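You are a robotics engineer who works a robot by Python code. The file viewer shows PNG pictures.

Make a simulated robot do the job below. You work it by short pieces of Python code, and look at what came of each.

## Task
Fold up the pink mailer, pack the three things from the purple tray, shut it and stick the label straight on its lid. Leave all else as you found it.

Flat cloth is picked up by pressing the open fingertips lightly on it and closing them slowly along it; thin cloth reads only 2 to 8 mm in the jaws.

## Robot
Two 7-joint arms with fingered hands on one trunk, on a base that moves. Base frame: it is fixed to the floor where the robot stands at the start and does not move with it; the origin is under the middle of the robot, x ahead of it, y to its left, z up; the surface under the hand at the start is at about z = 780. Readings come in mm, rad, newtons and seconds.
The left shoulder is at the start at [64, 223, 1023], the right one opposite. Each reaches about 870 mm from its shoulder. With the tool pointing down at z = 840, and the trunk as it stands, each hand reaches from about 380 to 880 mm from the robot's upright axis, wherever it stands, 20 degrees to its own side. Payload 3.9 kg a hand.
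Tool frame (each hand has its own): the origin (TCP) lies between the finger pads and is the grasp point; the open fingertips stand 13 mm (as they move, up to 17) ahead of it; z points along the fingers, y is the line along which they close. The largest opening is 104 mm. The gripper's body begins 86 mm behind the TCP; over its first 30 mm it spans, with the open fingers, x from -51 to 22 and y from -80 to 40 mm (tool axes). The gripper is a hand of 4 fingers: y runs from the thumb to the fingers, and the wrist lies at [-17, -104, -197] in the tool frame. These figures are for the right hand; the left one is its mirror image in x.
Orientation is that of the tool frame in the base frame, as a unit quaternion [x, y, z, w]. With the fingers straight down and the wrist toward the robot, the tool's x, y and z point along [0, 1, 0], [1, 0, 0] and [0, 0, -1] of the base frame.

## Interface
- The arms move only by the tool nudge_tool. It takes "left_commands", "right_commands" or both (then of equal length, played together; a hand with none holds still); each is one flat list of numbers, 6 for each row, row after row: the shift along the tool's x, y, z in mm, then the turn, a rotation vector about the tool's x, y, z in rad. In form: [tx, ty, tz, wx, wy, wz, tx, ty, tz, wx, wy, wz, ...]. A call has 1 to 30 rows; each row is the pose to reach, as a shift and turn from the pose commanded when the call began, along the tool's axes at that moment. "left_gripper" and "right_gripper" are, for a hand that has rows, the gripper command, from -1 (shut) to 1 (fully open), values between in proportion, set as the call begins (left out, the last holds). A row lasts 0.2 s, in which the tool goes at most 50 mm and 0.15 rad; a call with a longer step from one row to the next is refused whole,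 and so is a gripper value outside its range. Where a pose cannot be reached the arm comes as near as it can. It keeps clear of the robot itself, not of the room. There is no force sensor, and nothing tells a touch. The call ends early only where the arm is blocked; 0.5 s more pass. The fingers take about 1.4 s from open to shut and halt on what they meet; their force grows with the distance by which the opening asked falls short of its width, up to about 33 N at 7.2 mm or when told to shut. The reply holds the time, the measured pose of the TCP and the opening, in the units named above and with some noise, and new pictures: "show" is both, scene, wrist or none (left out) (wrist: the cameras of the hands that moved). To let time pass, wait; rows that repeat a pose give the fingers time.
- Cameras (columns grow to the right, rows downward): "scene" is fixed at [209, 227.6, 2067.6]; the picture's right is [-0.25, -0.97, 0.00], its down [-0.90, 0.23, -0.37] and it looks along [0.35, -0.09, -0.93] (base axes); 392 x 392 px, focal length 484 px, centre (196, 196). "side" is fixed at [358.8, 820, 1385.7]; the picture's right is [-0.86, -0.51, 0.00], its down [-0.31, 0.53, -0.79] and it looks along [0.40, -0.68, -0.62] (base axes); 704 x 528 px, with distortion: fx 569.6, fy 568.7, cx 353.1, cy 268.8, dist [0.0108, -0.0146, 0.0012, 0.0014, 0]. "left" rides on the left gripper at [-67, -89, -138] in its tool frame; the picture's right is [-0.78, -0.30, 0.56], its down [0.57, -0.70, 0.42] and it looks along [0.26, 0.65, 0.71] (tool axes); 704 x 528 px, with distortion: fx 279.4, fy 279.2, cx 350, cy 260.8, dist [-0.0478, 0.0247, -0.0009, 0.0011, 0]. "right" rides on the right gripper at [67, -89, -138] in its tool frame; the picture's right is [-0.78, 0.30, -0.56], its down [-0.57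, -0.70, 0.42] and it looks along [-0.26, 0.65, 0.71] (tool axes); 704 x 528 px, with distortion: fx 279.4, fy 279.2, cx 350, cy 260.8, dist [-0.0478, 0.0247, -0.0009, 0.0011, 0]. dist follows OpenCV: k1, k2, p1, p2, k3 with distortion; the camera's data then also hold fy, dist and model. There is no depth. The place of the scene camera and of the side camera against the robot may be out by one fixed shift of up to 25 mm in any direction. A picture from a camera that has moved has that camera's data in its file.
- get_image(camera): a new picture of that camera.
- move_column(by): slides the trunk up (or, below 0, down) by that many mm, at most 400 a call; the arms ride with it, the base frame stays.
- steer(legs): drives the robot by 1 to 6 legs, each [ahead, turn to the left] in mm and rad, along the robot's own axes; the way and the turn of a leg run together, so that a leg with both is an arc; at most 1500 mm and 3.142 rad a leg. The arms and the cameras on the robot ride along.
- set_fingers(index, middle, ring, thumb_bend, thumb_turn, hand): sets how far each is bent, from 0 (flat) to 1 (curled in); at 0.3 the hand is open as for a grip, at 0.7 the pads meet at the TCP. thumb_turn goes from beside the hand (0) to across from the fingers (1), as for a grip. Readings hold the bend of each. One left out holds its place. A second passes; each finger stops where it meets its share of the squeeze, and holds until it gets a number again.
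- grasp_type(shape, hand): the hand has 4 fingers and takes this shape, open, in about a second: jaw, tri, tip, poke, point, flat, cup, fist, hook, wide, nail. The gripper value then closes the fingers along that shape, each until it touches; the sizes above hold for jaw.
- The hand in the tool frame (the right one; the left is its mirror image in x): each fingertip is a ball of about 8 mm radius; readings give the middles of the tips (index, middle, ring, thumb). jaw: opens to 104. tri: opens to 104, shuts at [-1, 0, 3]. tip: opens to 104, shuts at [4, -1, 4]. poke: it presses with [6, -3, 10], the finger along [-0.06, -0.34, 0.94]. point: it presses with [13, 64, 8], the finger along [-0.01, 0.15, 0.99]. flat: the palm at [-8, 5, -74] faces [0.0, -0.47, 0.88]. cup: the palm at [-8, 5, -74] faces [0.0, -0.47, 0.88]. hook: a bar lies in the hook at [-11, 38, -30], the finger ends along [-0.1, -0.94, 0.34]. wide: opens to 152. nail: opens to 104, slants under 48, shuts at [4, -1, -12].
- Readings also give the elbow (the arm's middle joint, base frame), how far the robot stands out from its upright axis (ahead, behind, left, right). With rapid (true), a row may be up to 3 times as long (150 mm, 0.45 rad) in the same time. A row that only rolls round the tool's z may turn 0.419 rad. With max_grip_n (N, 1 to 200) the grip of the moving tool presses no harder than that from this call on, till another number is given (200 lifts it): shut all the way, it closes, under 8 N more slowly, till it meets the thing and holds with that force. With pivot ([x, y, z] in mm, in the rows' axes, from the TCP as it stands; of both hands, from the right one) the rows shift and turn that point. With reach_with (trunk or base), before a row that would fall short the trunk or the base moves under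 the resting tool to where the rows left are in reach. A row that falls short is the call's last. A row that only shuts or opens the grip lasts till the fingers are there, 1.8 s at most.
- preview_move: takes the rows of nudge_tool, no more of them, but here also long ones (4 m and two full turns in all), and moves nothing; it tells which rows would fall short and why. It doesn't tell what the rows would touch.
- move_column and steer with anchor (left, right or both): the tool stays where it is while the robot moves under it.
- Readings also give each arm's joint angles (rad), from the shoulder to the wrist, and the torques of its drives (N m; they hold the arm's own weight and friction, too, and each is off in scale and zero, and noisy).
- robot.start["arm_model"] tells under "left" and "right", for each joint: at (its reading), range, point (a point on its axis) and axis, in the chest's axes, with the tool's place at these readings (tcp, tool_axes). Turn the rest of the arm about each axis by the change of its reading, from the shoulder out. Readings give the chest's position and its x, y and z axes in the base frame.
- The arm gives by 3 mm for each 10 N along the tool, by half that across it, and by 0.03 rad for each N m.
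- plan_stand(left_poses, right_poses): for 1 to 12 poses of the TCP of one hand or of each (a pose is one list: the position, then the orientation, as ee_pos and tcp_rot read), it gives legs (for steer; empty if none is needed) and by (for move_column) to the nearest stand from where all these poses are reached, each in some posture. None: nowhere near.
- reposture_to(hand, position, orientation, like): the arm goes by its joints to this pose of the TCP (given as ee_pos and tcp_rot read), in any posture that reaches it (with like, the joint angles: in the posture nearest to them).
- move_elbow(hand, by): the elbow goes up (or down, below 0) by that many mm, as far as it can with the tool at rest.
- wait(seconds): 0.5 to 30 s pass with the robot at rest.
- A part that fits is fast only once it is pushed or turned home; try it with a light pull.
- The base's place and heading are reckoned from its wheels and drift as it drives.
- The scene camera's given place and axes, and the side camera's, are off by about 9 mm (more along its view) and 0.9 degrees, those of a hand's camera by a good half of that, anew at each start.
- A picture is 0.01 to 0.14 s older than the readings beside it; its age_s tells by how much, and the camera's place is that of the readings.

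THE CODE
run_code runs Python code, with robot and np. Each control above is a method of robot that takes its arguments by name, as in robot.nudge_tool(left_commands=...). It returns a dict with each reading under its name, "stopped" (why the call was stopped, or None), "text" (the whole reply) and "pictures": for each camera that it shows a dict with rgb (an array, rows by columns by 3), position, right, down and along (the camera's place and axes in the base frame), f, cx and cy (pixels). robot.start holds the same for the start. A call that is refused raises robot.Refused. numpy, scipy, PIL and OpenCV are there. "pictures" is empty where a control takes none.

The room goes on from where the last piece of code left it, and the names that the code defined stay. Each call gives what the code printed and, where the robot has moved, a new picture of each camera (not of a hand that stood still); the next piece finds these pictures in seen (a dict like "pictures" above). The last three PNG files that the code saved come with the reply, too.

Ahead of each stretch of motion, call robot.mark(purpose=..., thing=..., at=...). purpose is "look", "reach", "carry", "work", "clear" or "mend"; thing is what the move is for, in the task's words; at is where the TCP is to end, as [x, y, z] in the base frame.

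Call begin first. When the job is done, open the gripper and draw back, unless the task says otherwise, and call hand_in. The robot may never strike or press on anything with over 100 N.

Request:
begin()

```text
The code runs in /workdir/runs/start0.
time_s: 0.0
left_ee_pos: [375.4, 476.7, 913.5]
left_tcp_rot: [0.707, 0.707, 0.0, 0.0]
left_finger_gap: 103.6
left_shape: jaw
left_bend: [0.3, 0.3, 0.3, 0.3, 0.98]
left_fingertips: [[-11.6, 58.7, 3.1], [10.4, 60.2, 3.3], [34.7, 60.7, 0.0], [-0.1, -59.9, 1.5]]
left_joint angles: [-0.319, 0.92, 0.89, 2.358, 1.269, -1.698, 0.178]
left_joint torques: [4.12, 15.59, 8.05, 3.87, -1.01, 0.46, 0.09]
left_elbow: [12.8, 463.7, 874.9]
right_ee_pos: [548.2, -48.7, 949.0]
right_tcp_rot: [0.707, 0.707, 0.0, 0.001]
right_finger_gap: 103.7
right_shape: jaw
right_bend: [0.3, 0.3, 0.3, 0.3, 0.98]
right_fingertips: [[11.9, 58.9, 3.5], [-10.7, 60.4, 3.8], [-35.0, 59.1, -0.1], [0.1, -60.0, 1.3]]
right_joint angles: [1.292, 0.899, -0.737, 1.819, -2.105, 1.689, -2.14]
right_joint torques: [16.48, 3.63, 12.99, -1.15, 0.06, -0.3, -0.14]
right_elbow: [335.6, -375.4, 1035.3]
trunk travel left (down, up): [-475.0, 465.0]
robot x, y, heading: [1.3, -1.8, -0.002]
stands out: [625.0, 235.0, 536.0, 448.0]
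chest position: [0.8, 0.2, 1021.8]
chest axes: [[1.0, 0.0, -0.0001], [0.0, 1.0, -0.0001], [0.0001, 0.0001, 1.0]]
at 0 s; pictures: scene, right, left, side
```

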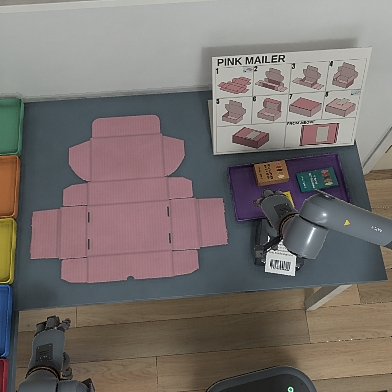

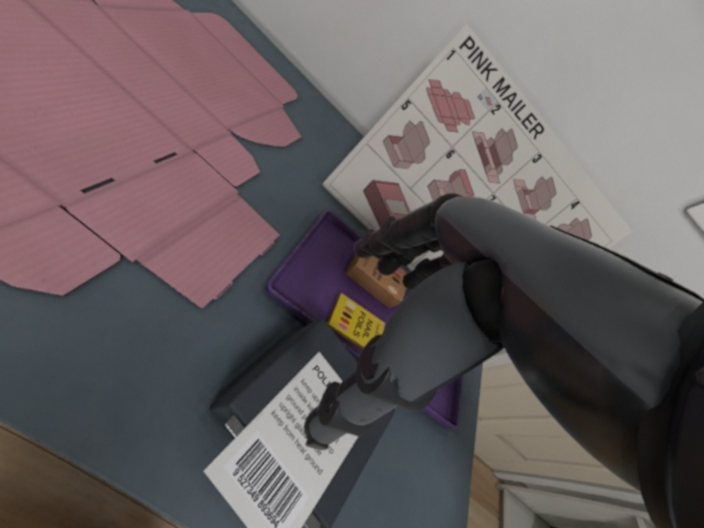

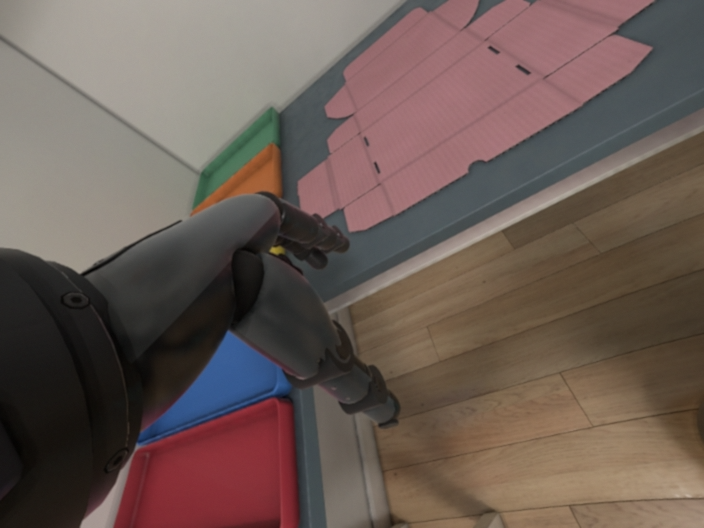

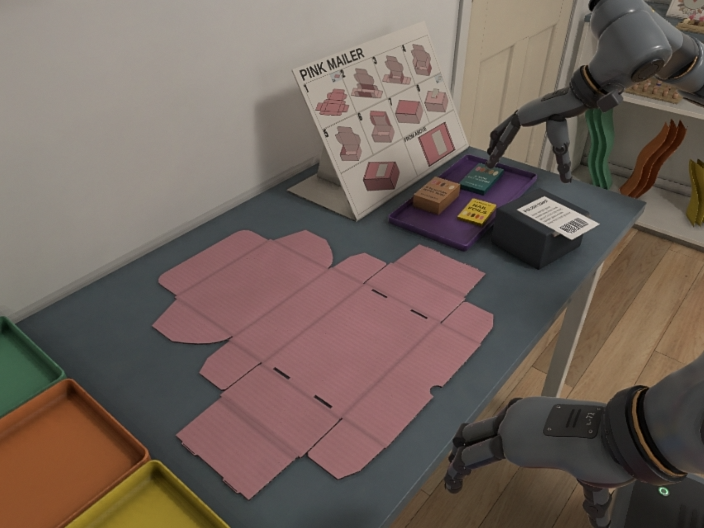

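```python
import cv2, json
from PIL import Image
S=robot.start
print(S.keys())
for k,v in S['pictures'].items():
    print(k,{a:(b if a!='rgb' else b.shape) for a,b in v.items()})
print(json.dumps(S['arm_model'],default=str))
def crop(img,x0,y0,x1,y1,s,name):
    c=img[y0:y1,x0:x1]
    c=cv2.resize(c,None,fx=s,fy=s,interpolation=cv2.INTER_CUBIC)
    Image.fromarray(c).save(name)
P=S['pictures']
crop(P['scene']['rgb'],200,40,380,165,7,'a.png')
crop(P['side']['rgb'],280,15,480,225,5,'b.png')
crop(P['right']['rgb'],315,15,635,270,4,'c.png')
```

```text
dict_keys(['stopped', 'text', 'time_s', 'left_ee_pos', 'left_tcp_rot', 'left_finger_gap', 'left_shape', 'left_bend', 'left_fingertips', 'left_joint angles', 'left_joint torques', 'left_elbow', 'right_ee_pos', 'right_tcp_rot', 'right_finger_gap', 'right_shape', 'right_bend', 'right_fingertips', 'right_joint angles', 'right_joint torques', 'right_elbow', 'trunk travel left (down, up)', 'robot x, y, heading', 'stands out', 'chest position', 'chest axes', 'pictures', 'arm_model'])
scene {'position': array([ 209. ,  227.6, 2067.6]), 'right': array([-0.2474, -0.9689,  0.    ]), 'down': array([-0.9017,  0.2303, -0.366 ]), 'along': array([ 0.3546, -0.0906, -0.9306]), 'f': 483.7, 'cx': 196.0, 'cy': 196.0, 'age_s': 0.082, 'rgb': (392, 392, 3)}
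right {'position': array([ 459.2,   16.9, 1087.5]), 'right': array([ 0.2976, -0.7746,  0.558 ]), 'down': array([-0.7006, -0.5743, -0.4235]), 'along': array([ 0.6485, -0.2649, -0.7137]), 'f': 279.4, 'cx': 350.0, 'cy': 260.8, 'fy': 279.2, 'dist': array([-0.0478,  0.0247, -0.0009,  0.0011,  0.    ]), 'model': 'radial', 'age_s': 0.032, 'rgb': (528, 704, 3)}
left {'position': array([ 284.5,  410.3, 1051.8]), 'right': array([-0.2952, -0.7764, -0.5568]), 'down': array([-0.701 ,  0.572 , -0.4259]), 'along': array([ 0.6492,  0.2646, -0.7132]), 'f': 279.4, 'cx': 350.0, 'cy': 260.8, 'fy': 279.2, 'dist': array([-0.0478,  0.0247, -0.0009,  0.0011,  0.    ]), 'model': 'radial', 'age_s': 0.029, 'rgb': (528, 704, 3)}
side {'position': array([ 358.8,  820. , 1385.7]), 'right': array([-0.8603, -0.5097,  0.    ]), 'down': array([-0.3139,  0.5298, -0.7879]), 'along': array([ 0.4016, -0.6779, -0.6157]), 'f': 569.6, 'cx': 353.1, 'cy': 268.8, 'fy': 568.7, 'dist': array([ 0.0108, -0.0146,  0.0012,  0.0014,  0.    ]), 'model': 'radial', 'age_s': 0.062, 'rgb': (528, 704, 3)}
{"left": {"at": [-0.31957, 0.91979, 0.89082, 2.35794, 1.26885, -1.6989, 0.17837], "range": [[-1.15192, 2.96706], [-0.40143, 2.56563], [-2.56563, 2.56563], [0.03491, 2.51327], [-2.86234, 2.86234], [-2.00713, 2.00713], [-3.00197, 3.00197]], "point": [[69.9, 153.4, 0.1], [63.4, 222.6, 1.1], [41.2, 290.6, -48.1], [11.5, 465.1, -150.6], [98.3, 473.7, -78.7], [269.9, 493.4, 87.7], [303.0, 493.4, 43.8]], "axis": [[0.0, -0.9553, -0.2956], [0.9494, 0.0929, -0.3], [0.2557, -0.7833, 0.5666], [0.6236, -0.3142, -0.7158], [-0.7026, 0.1762, -0.6894], [-0.1418, -0.9841, -0.107], [-0.6018, -0.0001, 0.7986]], "slides": [false, false, false, false, false, false, false], "tcp": [374.3, 476.7, -108.9], "tool_axes": [[0.0001, 1.0, 0.0002], [1.0, -0.0001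, 0.0], [0.0, 0.0002, -1.0]]}, "right": {"at": [1.29137, 0.89815, -0.73705, 1.81793, -2.10417, 1.68861, -2.13977], "range": [[-1.15192, 2.96706], [-0.40143, 2.56563], [-2.56563, 2.56563], [0.03491, 2.51327], [-2.86234, 2.86234], [-2.00713, 2.00713], [-3.00197, 3.00197]], "point": [[69.9, -153.7, 0.1], [89.6, -218.8, 14.3], [158.5, -271.3, 9.8], [336.2, -372.7, 11.8], [402.2, -293.7, 58.8], [443.3, -66.7, 124.1], [476.4, -66.6, 80.1]], "axis": [[0.0, -0.9554, 0.2954], [-0.2757, -0.284, -0.9183], [0.7943, -0.6053, -0.0513], [-0.2155, -0.3598, 0.9078], [0.3563, 0.8366, 0.4162], [-0.6732, 0.5387, -0.5065], [0.6015, 0.0007, -0.7988]], "slides": [false, false, false, false, false, false, false], "tcp": [547.7, -49.7, -72.5], "tool_axes": [[-0.0005, 1.0, 0.0005], [1.0, 0.0005, -0.0003], [-0.0003, 0.0005, -1.0]]}}
at 0 s; pictures: a.png, b.png, c.png
```

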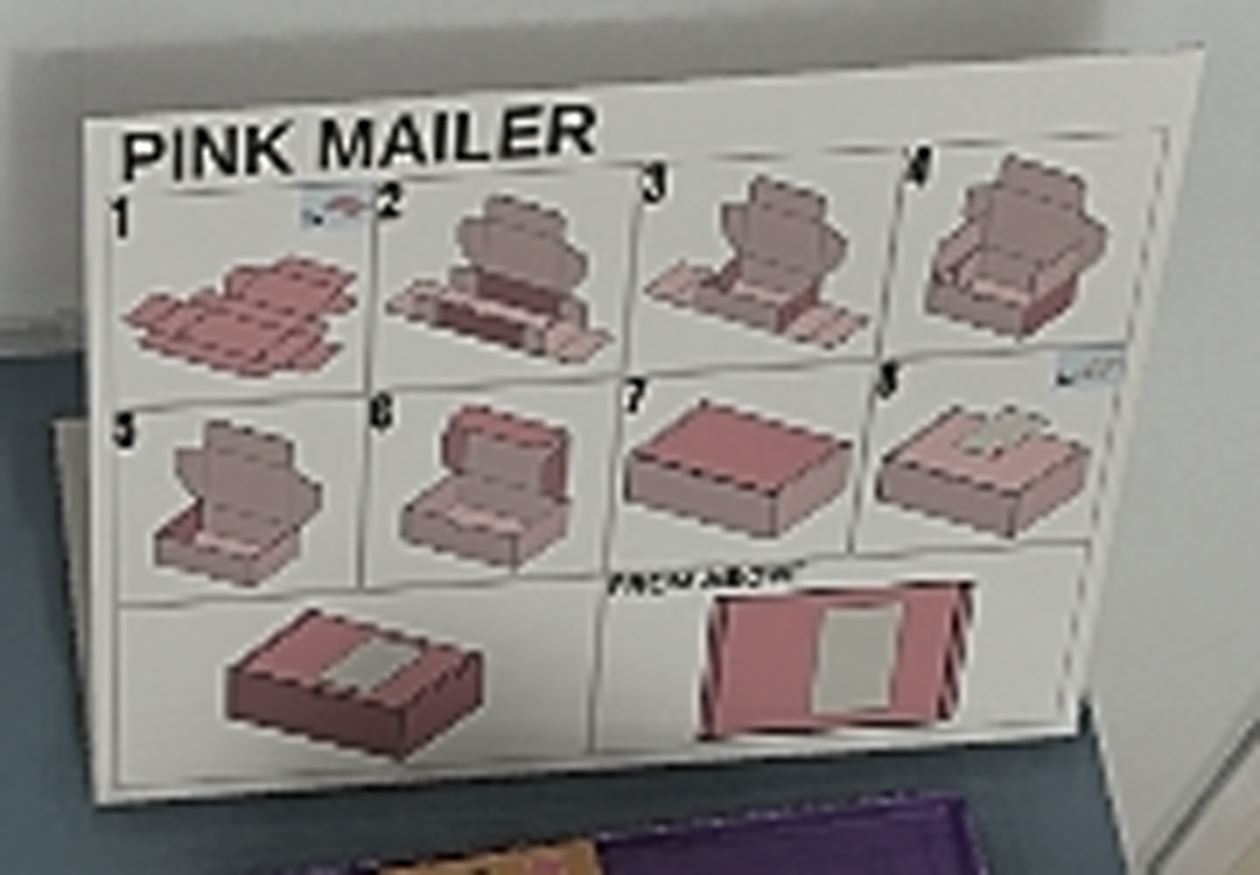

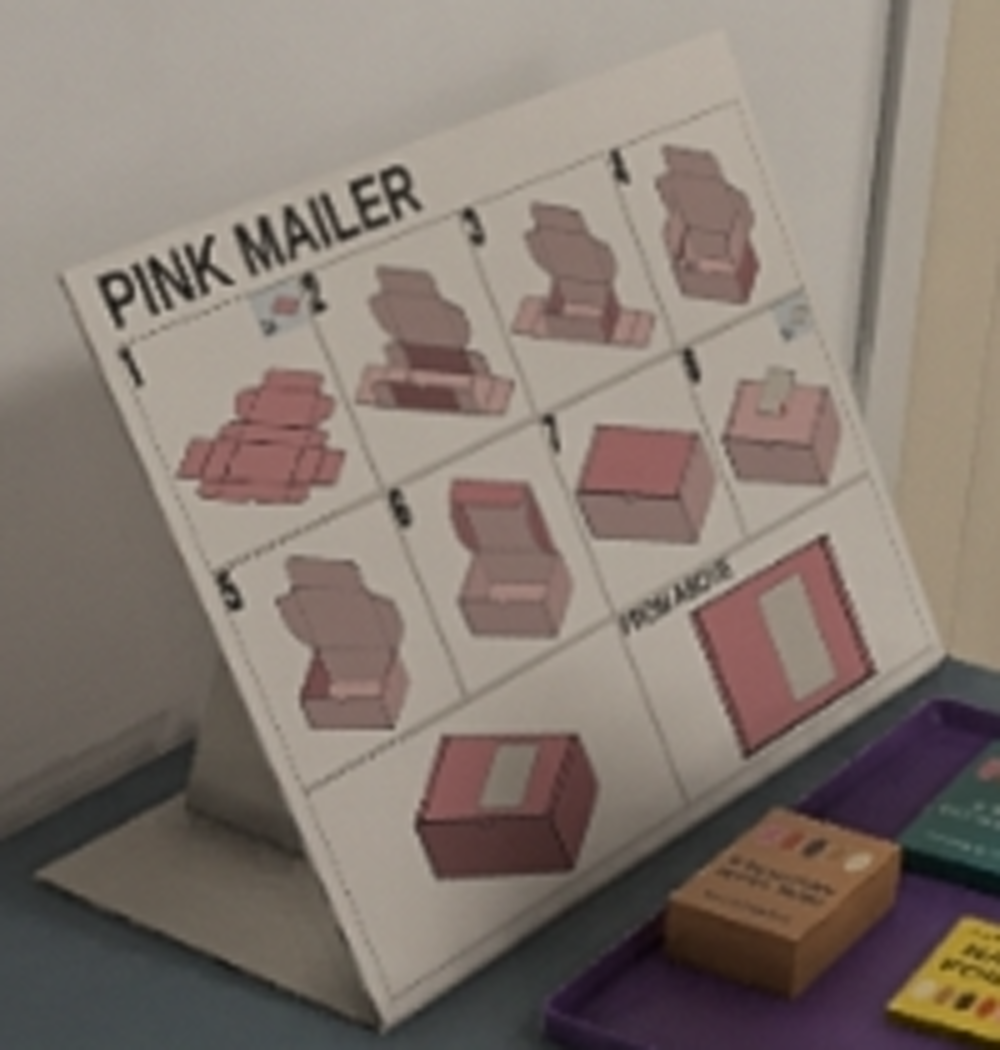

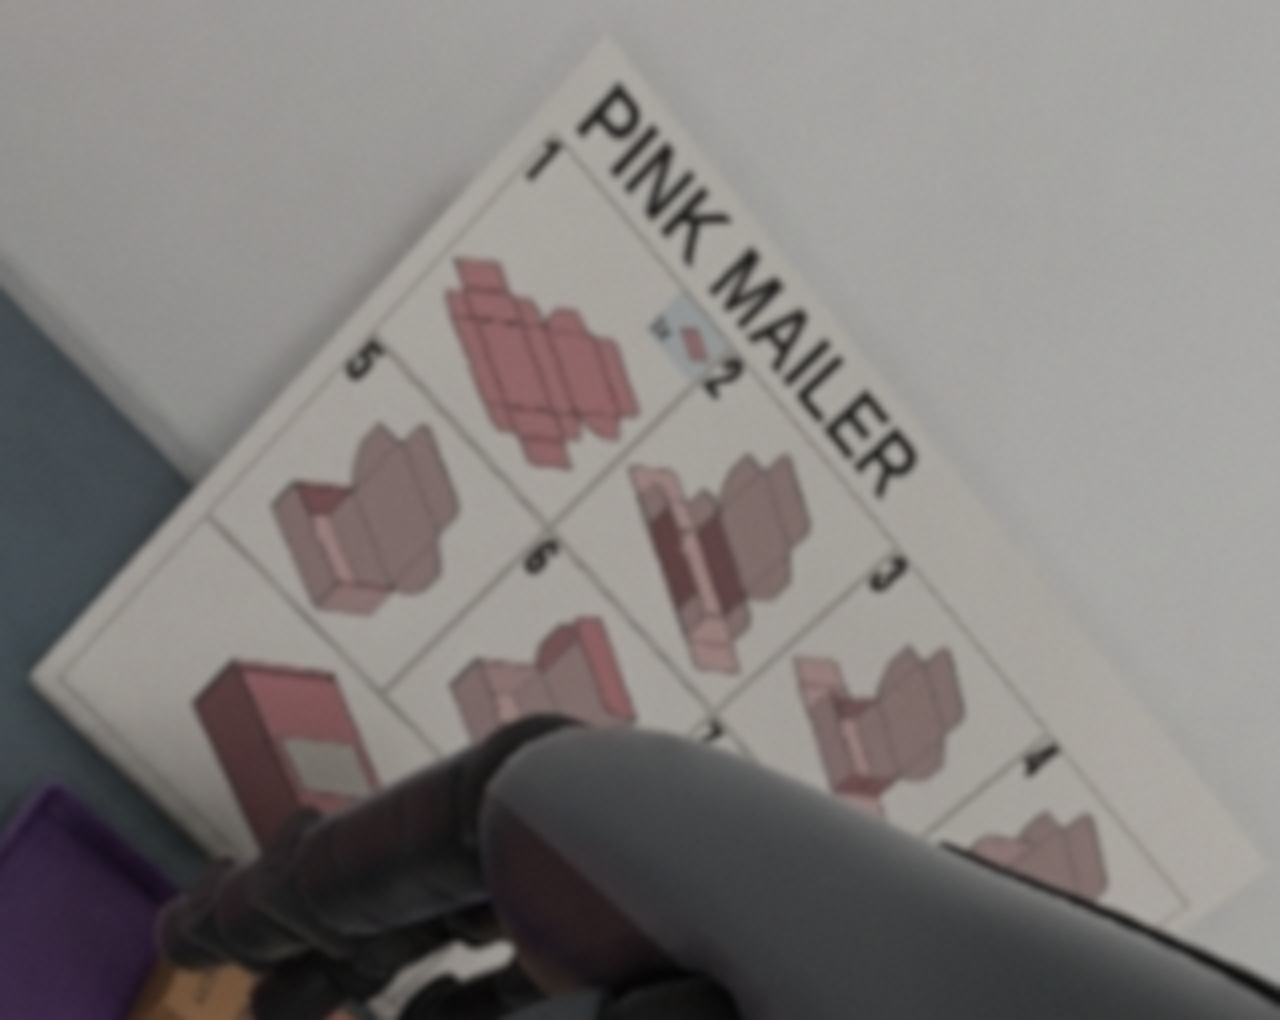

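```python
def avg(cam,n=6):
    L=[]
    for i in range(n):
        r=robot.get_image(camera=cam)
        p=r['pictures'][cam]
        L.append(p['rgb'].astype(np.float32))
    q=dict(p); q['rgb']=np.clip(np.mean(L,0),0,255).astype(np.uint8)
    return q
A0={c:avg(c) for c in ['scene','side','left','right']}
crop(A0['scene']['rgb'],20,100,240,300,6,'a.png')
crop(A0['side']['rgb'],140,210,510,510,4,'b.png')
crop(A0['side']['rgb'],370,130,650,290,5,'c.png')
```

```text
at 0 s; pictures: a.png, b.png, c.png
```

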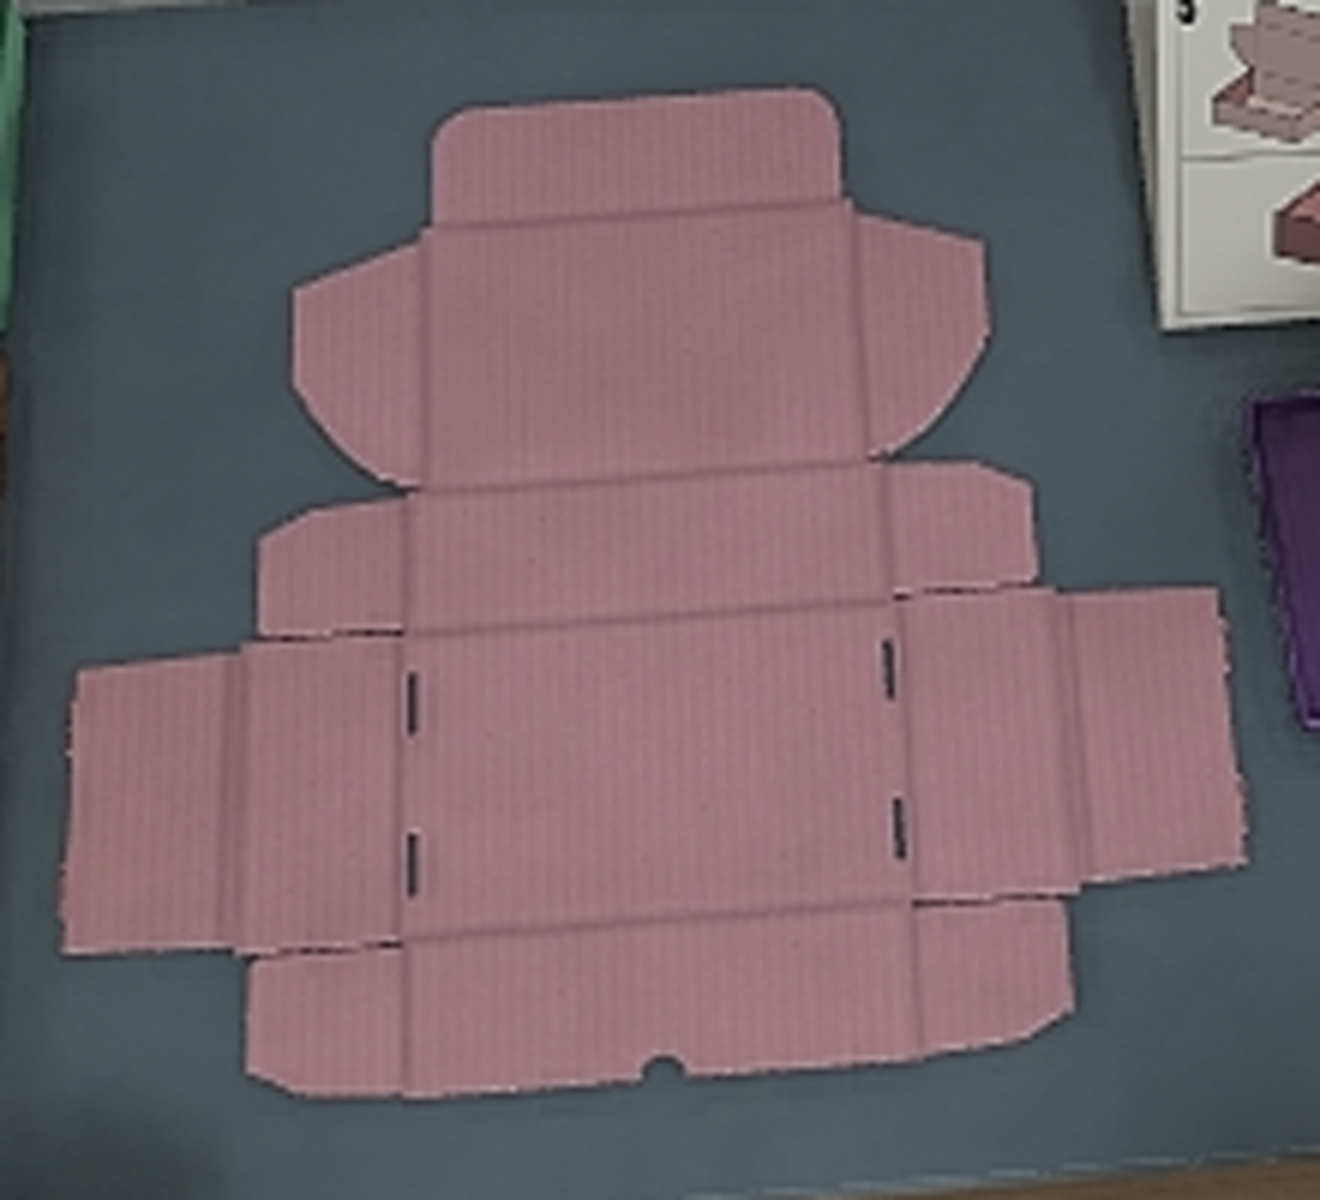

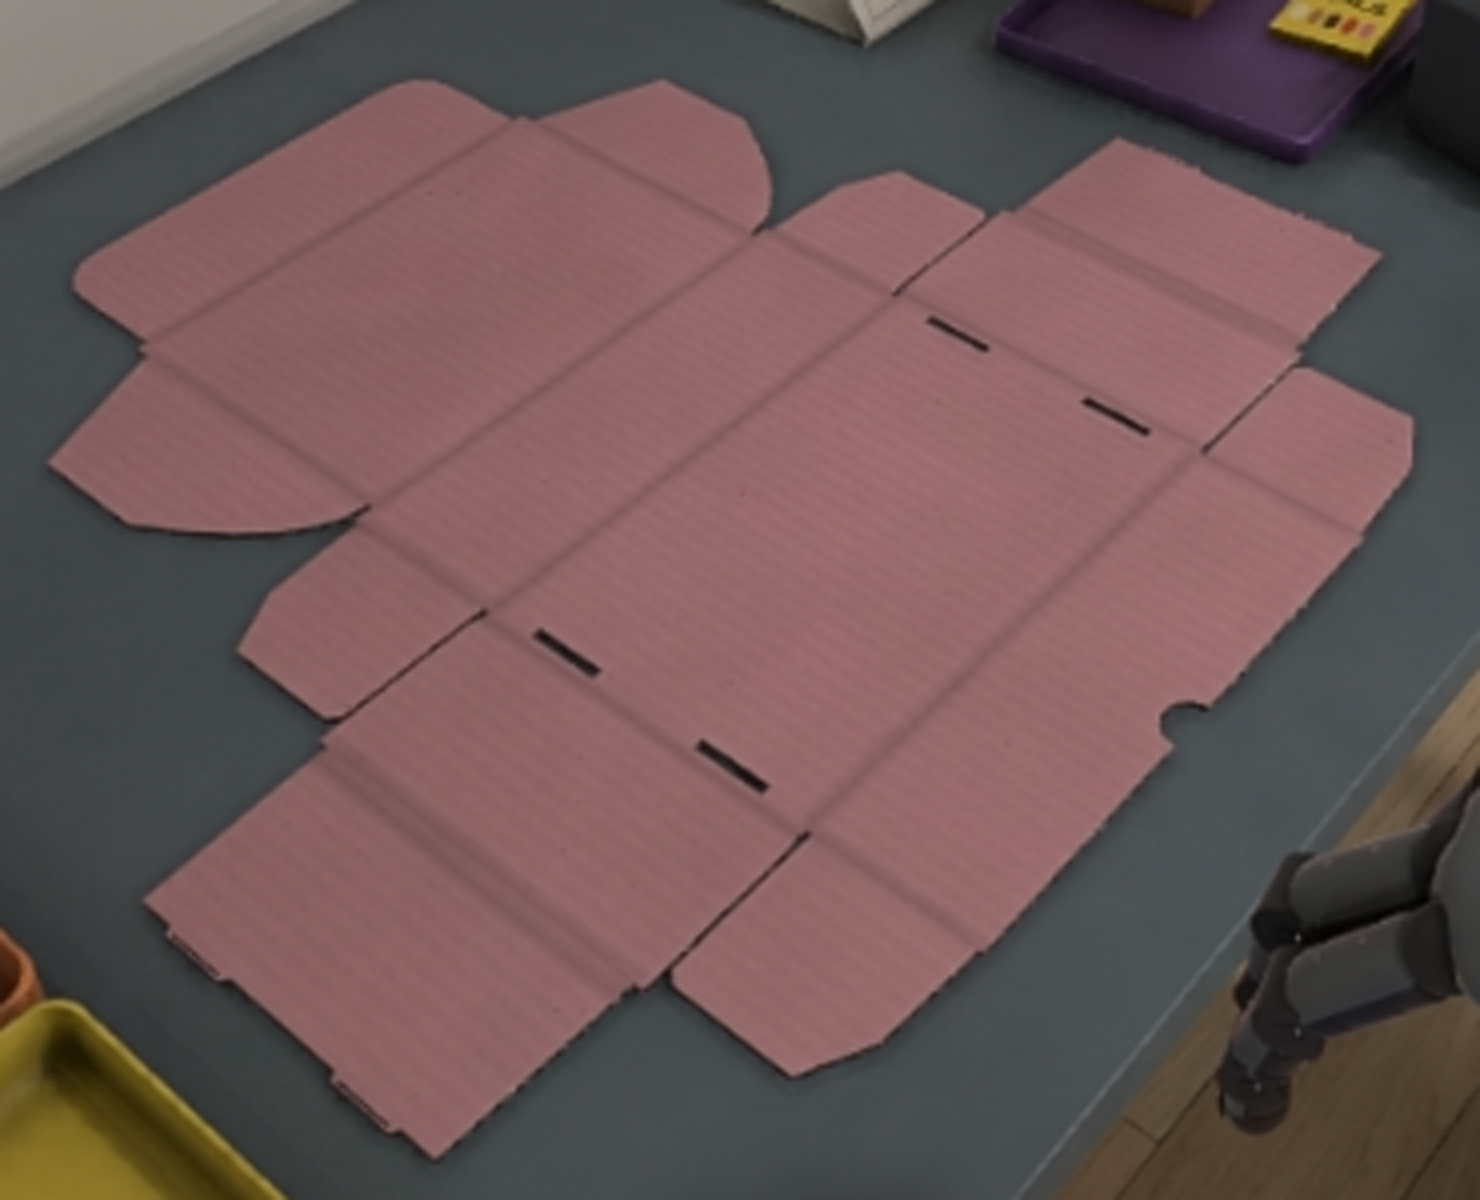

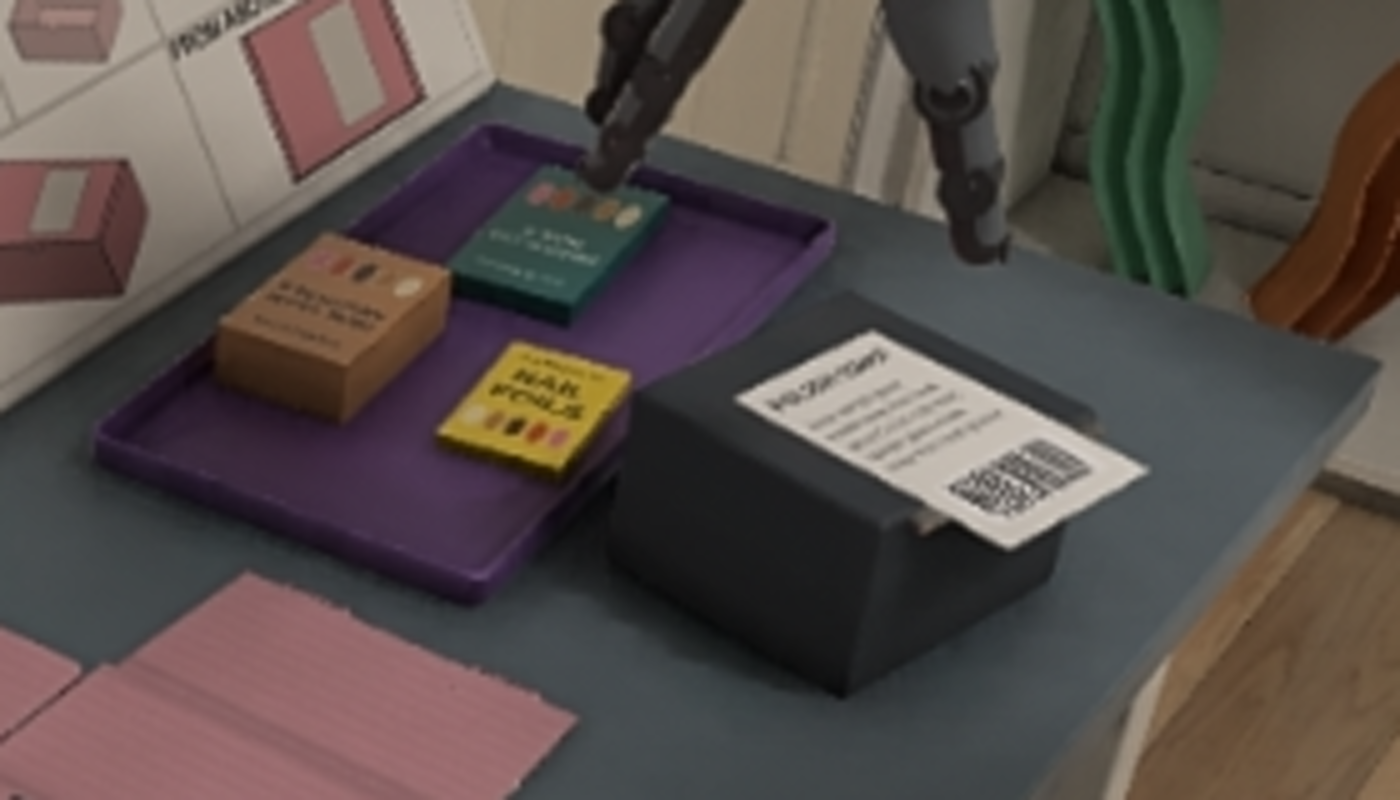

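```python
crop(A0['left']['rgb'],280,0,680,250,4,'a.png')
crop(A0['right']['rgb'],0,0,320,320,4,'b.png')
crop(A0['right']['rgb'],190,200,490,528,4,'c.png')
```

```text
at 0 s; pictures: a.png, b.png, c.png
```

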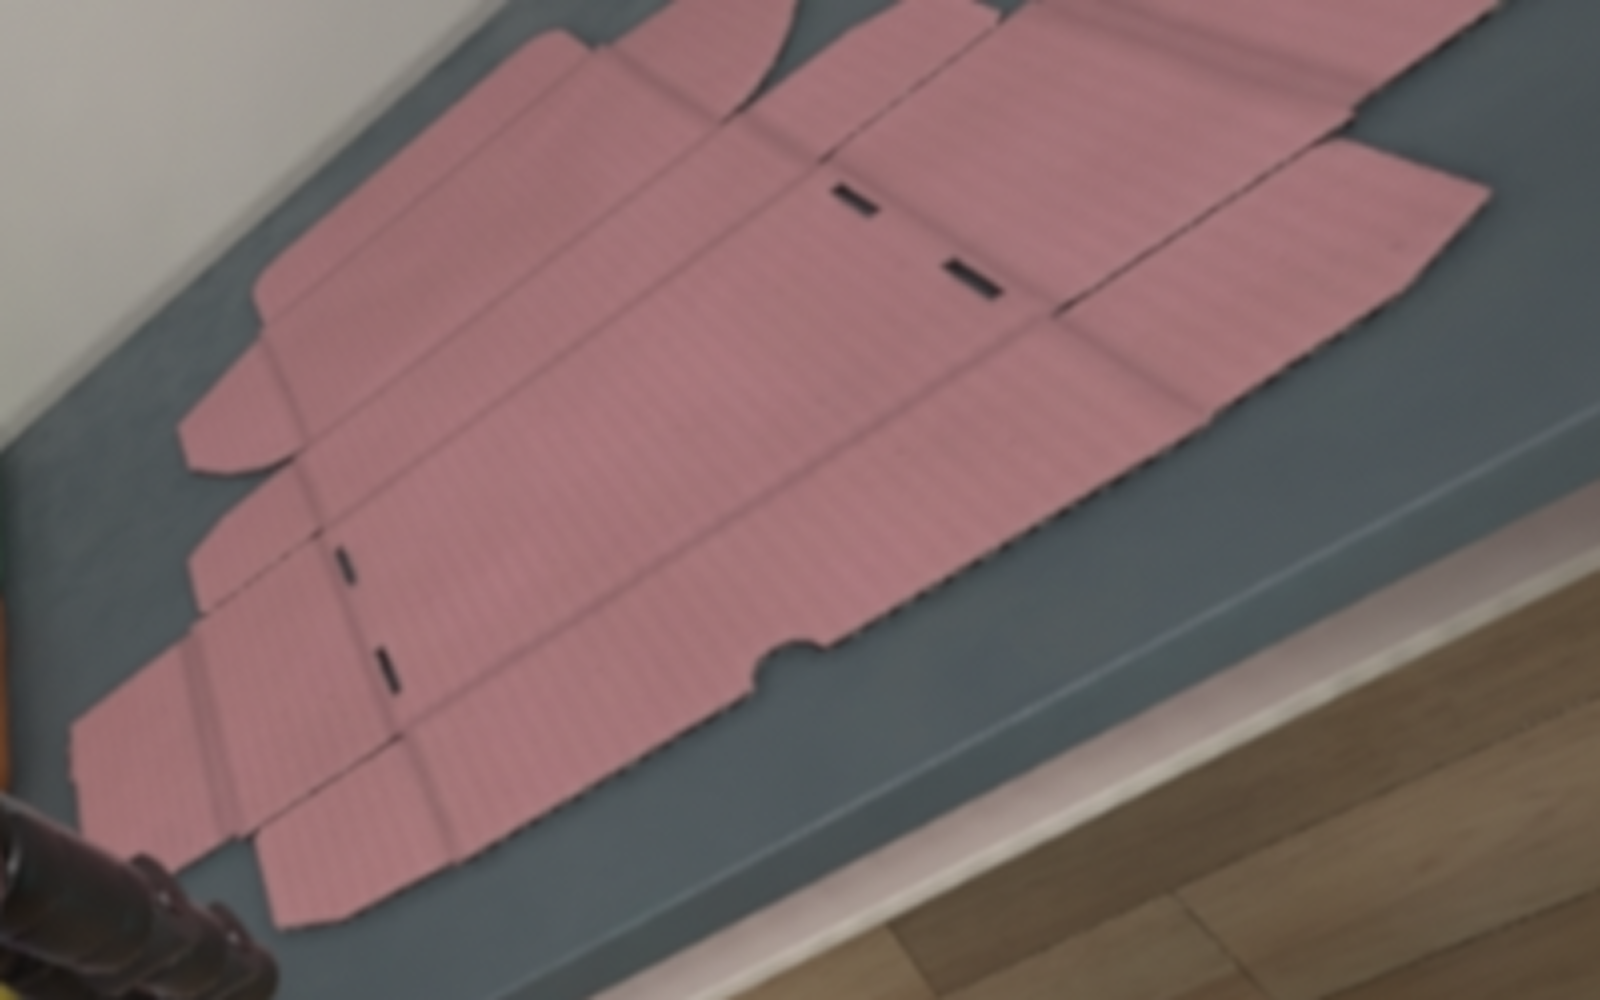

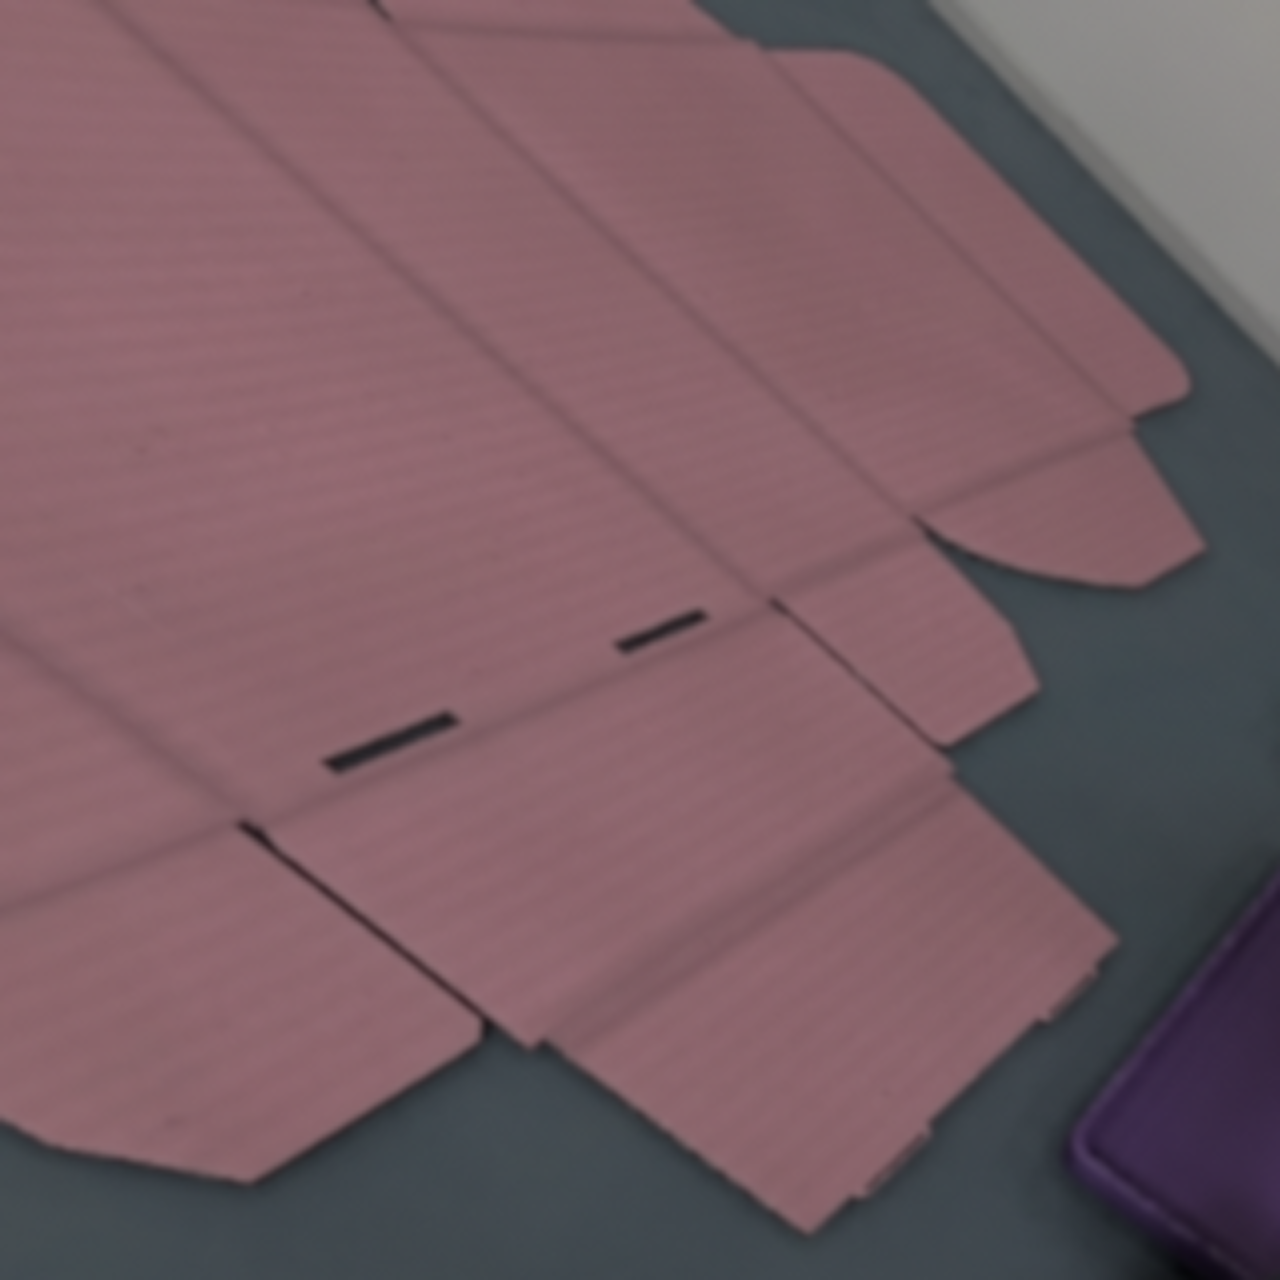

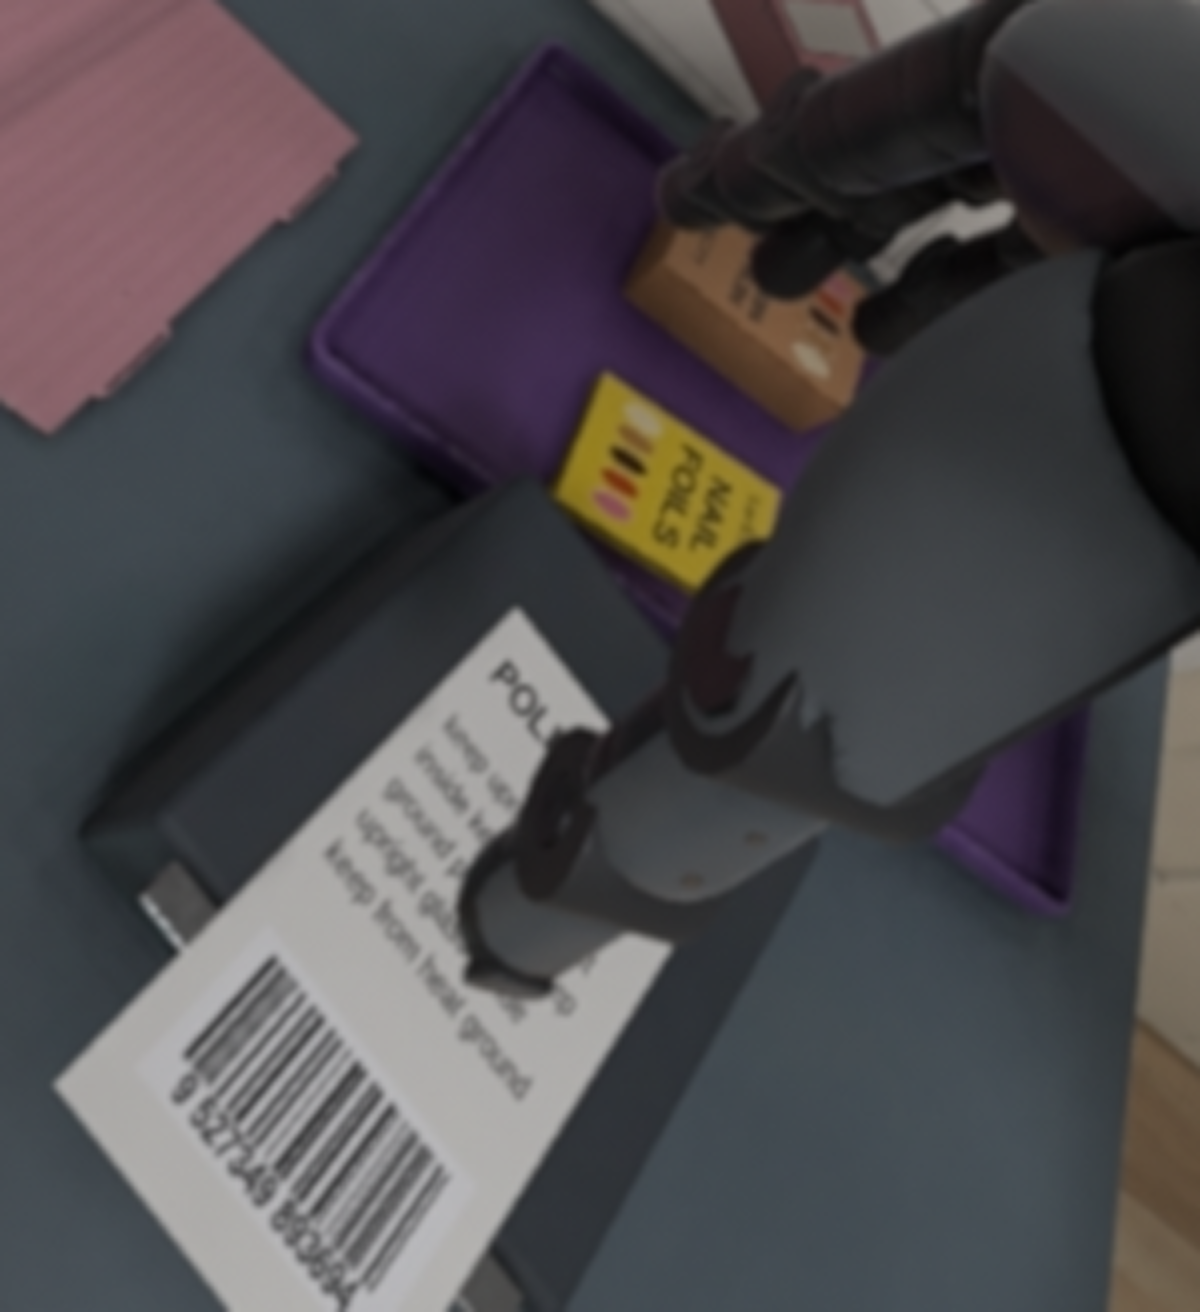

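```python
from scipy.spatial.transform import Rotation as Rot
from scipy.optimize import least_squares
np.set_printoptions(precision=1,suppress=True,linewidth=160)
def camR(p):
    M=np.array([p['right'],p['down'],p['along']]).T
    u,s,vt=np.linalg.svd(M); return u@vt
def mk(p,d=None):
    R=camR(p); t=np.array(p['position'],float)
    if d is not None:
        t=t+R@d[:3]; R=R@Rot.from_rotvec(d[3:]).as_matrix()
    K=np.array([[p['f'],0,p['cx']],[0,p.get('fy',p['f']),p['cy']],[0,0,1.]])
    return dict(R=R,t=t,K=K,D=np.array(p.get('dist',np.zeros(5)),float),rgb=p['rgb'])
def proj(c,X):
    X=np.atleast_2d(X).astype(float); Y=(X-c['t'])@c['R']
    x=Y[:,0]/Y[:,2]; y=Y[:,1]/Y[:,2]; r2=x*x+y*y; k1,k2,p1,p2,k3=c['D']
    f=1+k1*r2+k2*r2*r2
    xd=x*f+2*p1*x*y+p2*(r2+2*x*x); yd=y*f+p1*(r2+2*y*y)+2*p2*x*y
    return np.c_[xd*c['K'][0,0]+c['K'][0,2],yd*c['K'][1,1]+c['K'][1,2]]
def ray(c,uv):
    n=cv2.undistortPointsIter(np.array([[uv]],float),c['K'],c['D'],None,None,(3,50,1e-9))[0,0]
    v=c['R']@np.array([n[0],n[1],1]); return v/np.linalg.norm(v)
def onz(c,uv,z):
    v=ray(c,uv); return c['t']+v*(z-c['t'][2])/v[2]
def tri(obs):
    A=np.zeros((3,3)); b=np.zeros(3)
    for c,uv in obs:
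        v=ray(c,uv); M=np.eye(3)-np.outer(v,v); A+=M; b+=M@c['t']
    X=np.linalg.solve(A,b)
    return X,[float(np.linalg.norm(proj(c,X)[0]-uv).round(1)) for c,uv in obs]
cr={'scene':(20,100,6),'side':(140,210,4),'left':(280,0,4),'right':(0,0,4)}
F={'sLB':dict(scene=(412,703),side=(567,652),left=(345,565)),
'sLF':dict(scene=(412,865),side=(732,766),left=(388,670)),
'sRB':dict(scene=(888,669),side=(958,334),left=(855,200),right=(661,631)),
'sRF':dict(scene=(899,828),side=(1116,416),left=(972,279),right=(391,742)),
'iLB':dict(scene=(79,671),side=(145,902),left=(72,725)),
'iLF':dict(scene=(63,952),side=(436,1160)),
'iRB':dict(scene=(1218,588),side=(1118,138),right=(1120,939)),
'iRF':dict(scene=(1247,862),side=(1383,256),right=(808,1235)),
'eRF':dict(scene=(1075,1010),side=(1413,417),left=(1492,189),right=(250,1185)),
'eLF':dict(scene=(247,1073),side=(792,1078),left=(280,928)),
'eRB':dict(scene=(1032,485),side=(898,171),right=(1041,687)),
'eLB':dict(scene=(259,540),side=(237,650),left=(189,562)),
'dR':dict(scene=(983,242),side=(663,79),right=(1207,547)),
'dL':dict(scene=(294,290),side=(48,463),left=(178,428))}
def uc(cam,XY,c=None):
    x0,y0,s=c or cr[cam]; return np.array([x0+XY[0]/s,y0+XY[1]/s])
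C0={k:mk(A0[k]) for k in A0}
for n,o in F.items():
    print(n,*tri([(C0[k],uc(k,v)) for k,v in o.items()]))
cams=['scene','side','left','right']; names=list(F)
def res(x):
    r=[]; z=x[24]
    C={k:mk(A0[k],x[6*i:6*i+6]) for i,k in enumerate(cams)}
    for j,n in enumerate(names):
        X=np.r_[x[25+2*j:27+2*j],z]
        for k,v in F[n].items(): r+=list((proj(C[k],X)[0]-uc(k,v))/0.4)
    for i,k in enumerate(cams):
        s=(15,0.012) if i<2 else (3,0.006)
        r+=list(x[6*i:6*i+3]/s[0])+list(x[6*i+3:6*i+6]/s[1])
    r.append((z-783)/5)
    return np.array(r)
x0=np.r_[np.zeros(24),783,np.concatenate([onz(C0['side'],uc('side',F[n]['side']),783)[:2] for n in names])]
sol=least_squares(res,x0,x_scale='jac'); x=sol.x
print('cost',sol.cost,len(sol.fun),'z',x[24])
DC={k:x[6*i:6*i+6] for i,k in enumerate(cams)}
for k in cams: print(k,DC[k][:3],np.degrees(DC[k][3:]))
PT={n:x[25+2*j:27+2*j] for j,n in enumerate(names)}
print(PT)
```

```text
sLB [713.4 406.4 788.8] [1.9, 4.8, 6.2]
sLF [637.  418.7 789. ] [2.4, 5.2, 7.4]
sRB [685.4 182.7 780.6] [4.8, 2.4, 5.5, 12.6]
sRF [608.8 195.2 779.6] [5.1, 2.0, 7.0, 16.1]
iLB [769.9 554.1 784.8] [2.4, 5.5, 6.2]
iLF [633.3 582.8 786.3] [0.7, 1.6]
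iRB [687.6  20.6 777.6] [4.7, 2.0, 11.7]
iRF [554.7  40.7 771. ] [5.2, 0.7, 15.2]
eRF [508.5 136.7 778.1] [6.1, 1.3, 11.6, 21.7]
eLF [563.2 503.4 785.2] [3.7, 5.1, 9.7]
eRB [761.7  94.5 777.1] [4.5, 1.9, 10.1]
eLB [813.7 463.1 786.4] [2.0, 4.6, 5.3]
dR [893.6  87.5 779.2] [3.6, 2.6, 7.6]
dL [941.3 428.6 786.2] [1.3, 4.4, 4.1]
cost 16.514788708675443 113 z 780.489763669431
scene [  8.9 -13.7   4.7] [ 0.5  0.1 -0.9]
side [ 3.2 -7.8 11.3] [ 0.3 -0.3  0. ]
left [-0.9  0.5 -6.2] [-0.2  0.5  0.1]
right [-2.4 -1.8  4.5] [-0.2  0.1  0.4]
{'sLB': array([730.4, 393.5]), 'sLF': array([652.7, 405.9]), 'sRB': array([695.3, 172. ]), 'sRF': array([617.8, 184.4]), 'iLB': array([782.6, 544.5]), 'iLF': array([648. , 566.2]), 'iRB': array([700. ,  11.3]), 'iRF': array([564.6,  32.8]), 'eRF': array([517.4, 125.6]), 'eLF': array([574.4, 492.3]), 'eRB': array([773.4,  85.2]), 'eLB': array([830.2, 451.9]), 'dR': array([907.3,  78.1]), 'dL': array([959.8, 417.5])}
at 0 s; pictures: none, as the robot has not moved
```

```python
def cam(p,k): return mk(p,DC[k])
C0={k:cam(A0[k],k) for k in A0}
O=np.mean([PT[k] for k in ['sLB','sLF','sRB','sRF']],0)
vv=(PT['sLB']+PT['sLF']-PT['sRB']-PT['sRF']); print('slot dist',np.linalg.norm(vv)/2)
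vv/=np.linalg.norm(vv); uu=np.array([vv[1],-vv[0]]); YAW=np.arctan2(uu[1],uu[0]); print(O,np.degrees(YAW))
for n in PT: print(n,np.array([(PT[n]-O)@uu,(PT[n]-O)@vv]))
def topview(c,z,ur,vr,s,name,O=O,yaw=None,grid=20):
    yaw=YAW if yaw is None else yaw
    u_=np.array([np.cos(yaw),np.sin(yaw)]); v_=np.array([-u_[1],u_[0]])
    U,V=np.meshgrid(np.arange(ur[1],ur[0],-1/s),np.arange(vr[1],vr[0],-1/s),indexing='ij')
    X=np.c_[O[0]+U.ravel()*u_[0]+V.ravel()*v_[0],O[1]+U.ravel()*u_[1]+V.ravel()*v_[1],np.full(U.size,z)]
    p=(proj(c,X)-0.5).astype(np.float32).reshape(*U.shape,2)
    im=cv2.remap(c['rgb'],p[...,0],p[...,1],cv2.INTER_CUBIC)
    im=np.clip(im.astype(float)*1.35,0,255).astype(np.uint8)
    if grid:
        for u in range(int(np.ceil(ur[0]/grid))*grid,int(ur[1]),grid):
            y=int((ur[1]-u)*s); cv2.putText(im,str(u),(2,y+4),0,0.4,(255,255,0),1)
            for v in range(int(np.ceil(vr[0]/grid))*grid,int(vr[1]),grid):
                cv2.circle(im,(int((vr[1]-v)*s),y),1,(0,255,255),-1)
        for v in range(int(np.ceil(vr[0]/grid))*grid,int(vr[1]),grid):
            cv2.putText(im,str(v),(int((vr[1]-v)*s)-12,12),0,0.4,(255,255,0),1)
    if name: Image.fromarray(im).save(name)
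    return im
topview(C0['side'],780.5,(-220,380),(-300,300),2.5,'a.png')
topview(C0['scene'],780.5,(-260,440),(-800,440),1.2,'b.png',grid=50)
```

```text
slot dist 224.2633224892257
[674.  288.9] -8.97670536121252
sLB [ 39.3 112.1]
sLF [-39.3 112.2]
sRB [  39.2 -112.2]
sRF [ -39.2 -112. ]
iLB [ 67.4 269.4]
iLF [-69.  269.8]
iRB [  68.9 -270.2]
iRF [ -68.1 -270.1]
eRF [-129.3 -185.7]
eLF [-130.2  185.3]
eRB [ 130.  -185.7]
eLB [128.8 185.3]
dR [ 263.3 -171.9]
dL [262.2 171.6]
at 0 s; pictures: a.png, b.png
```

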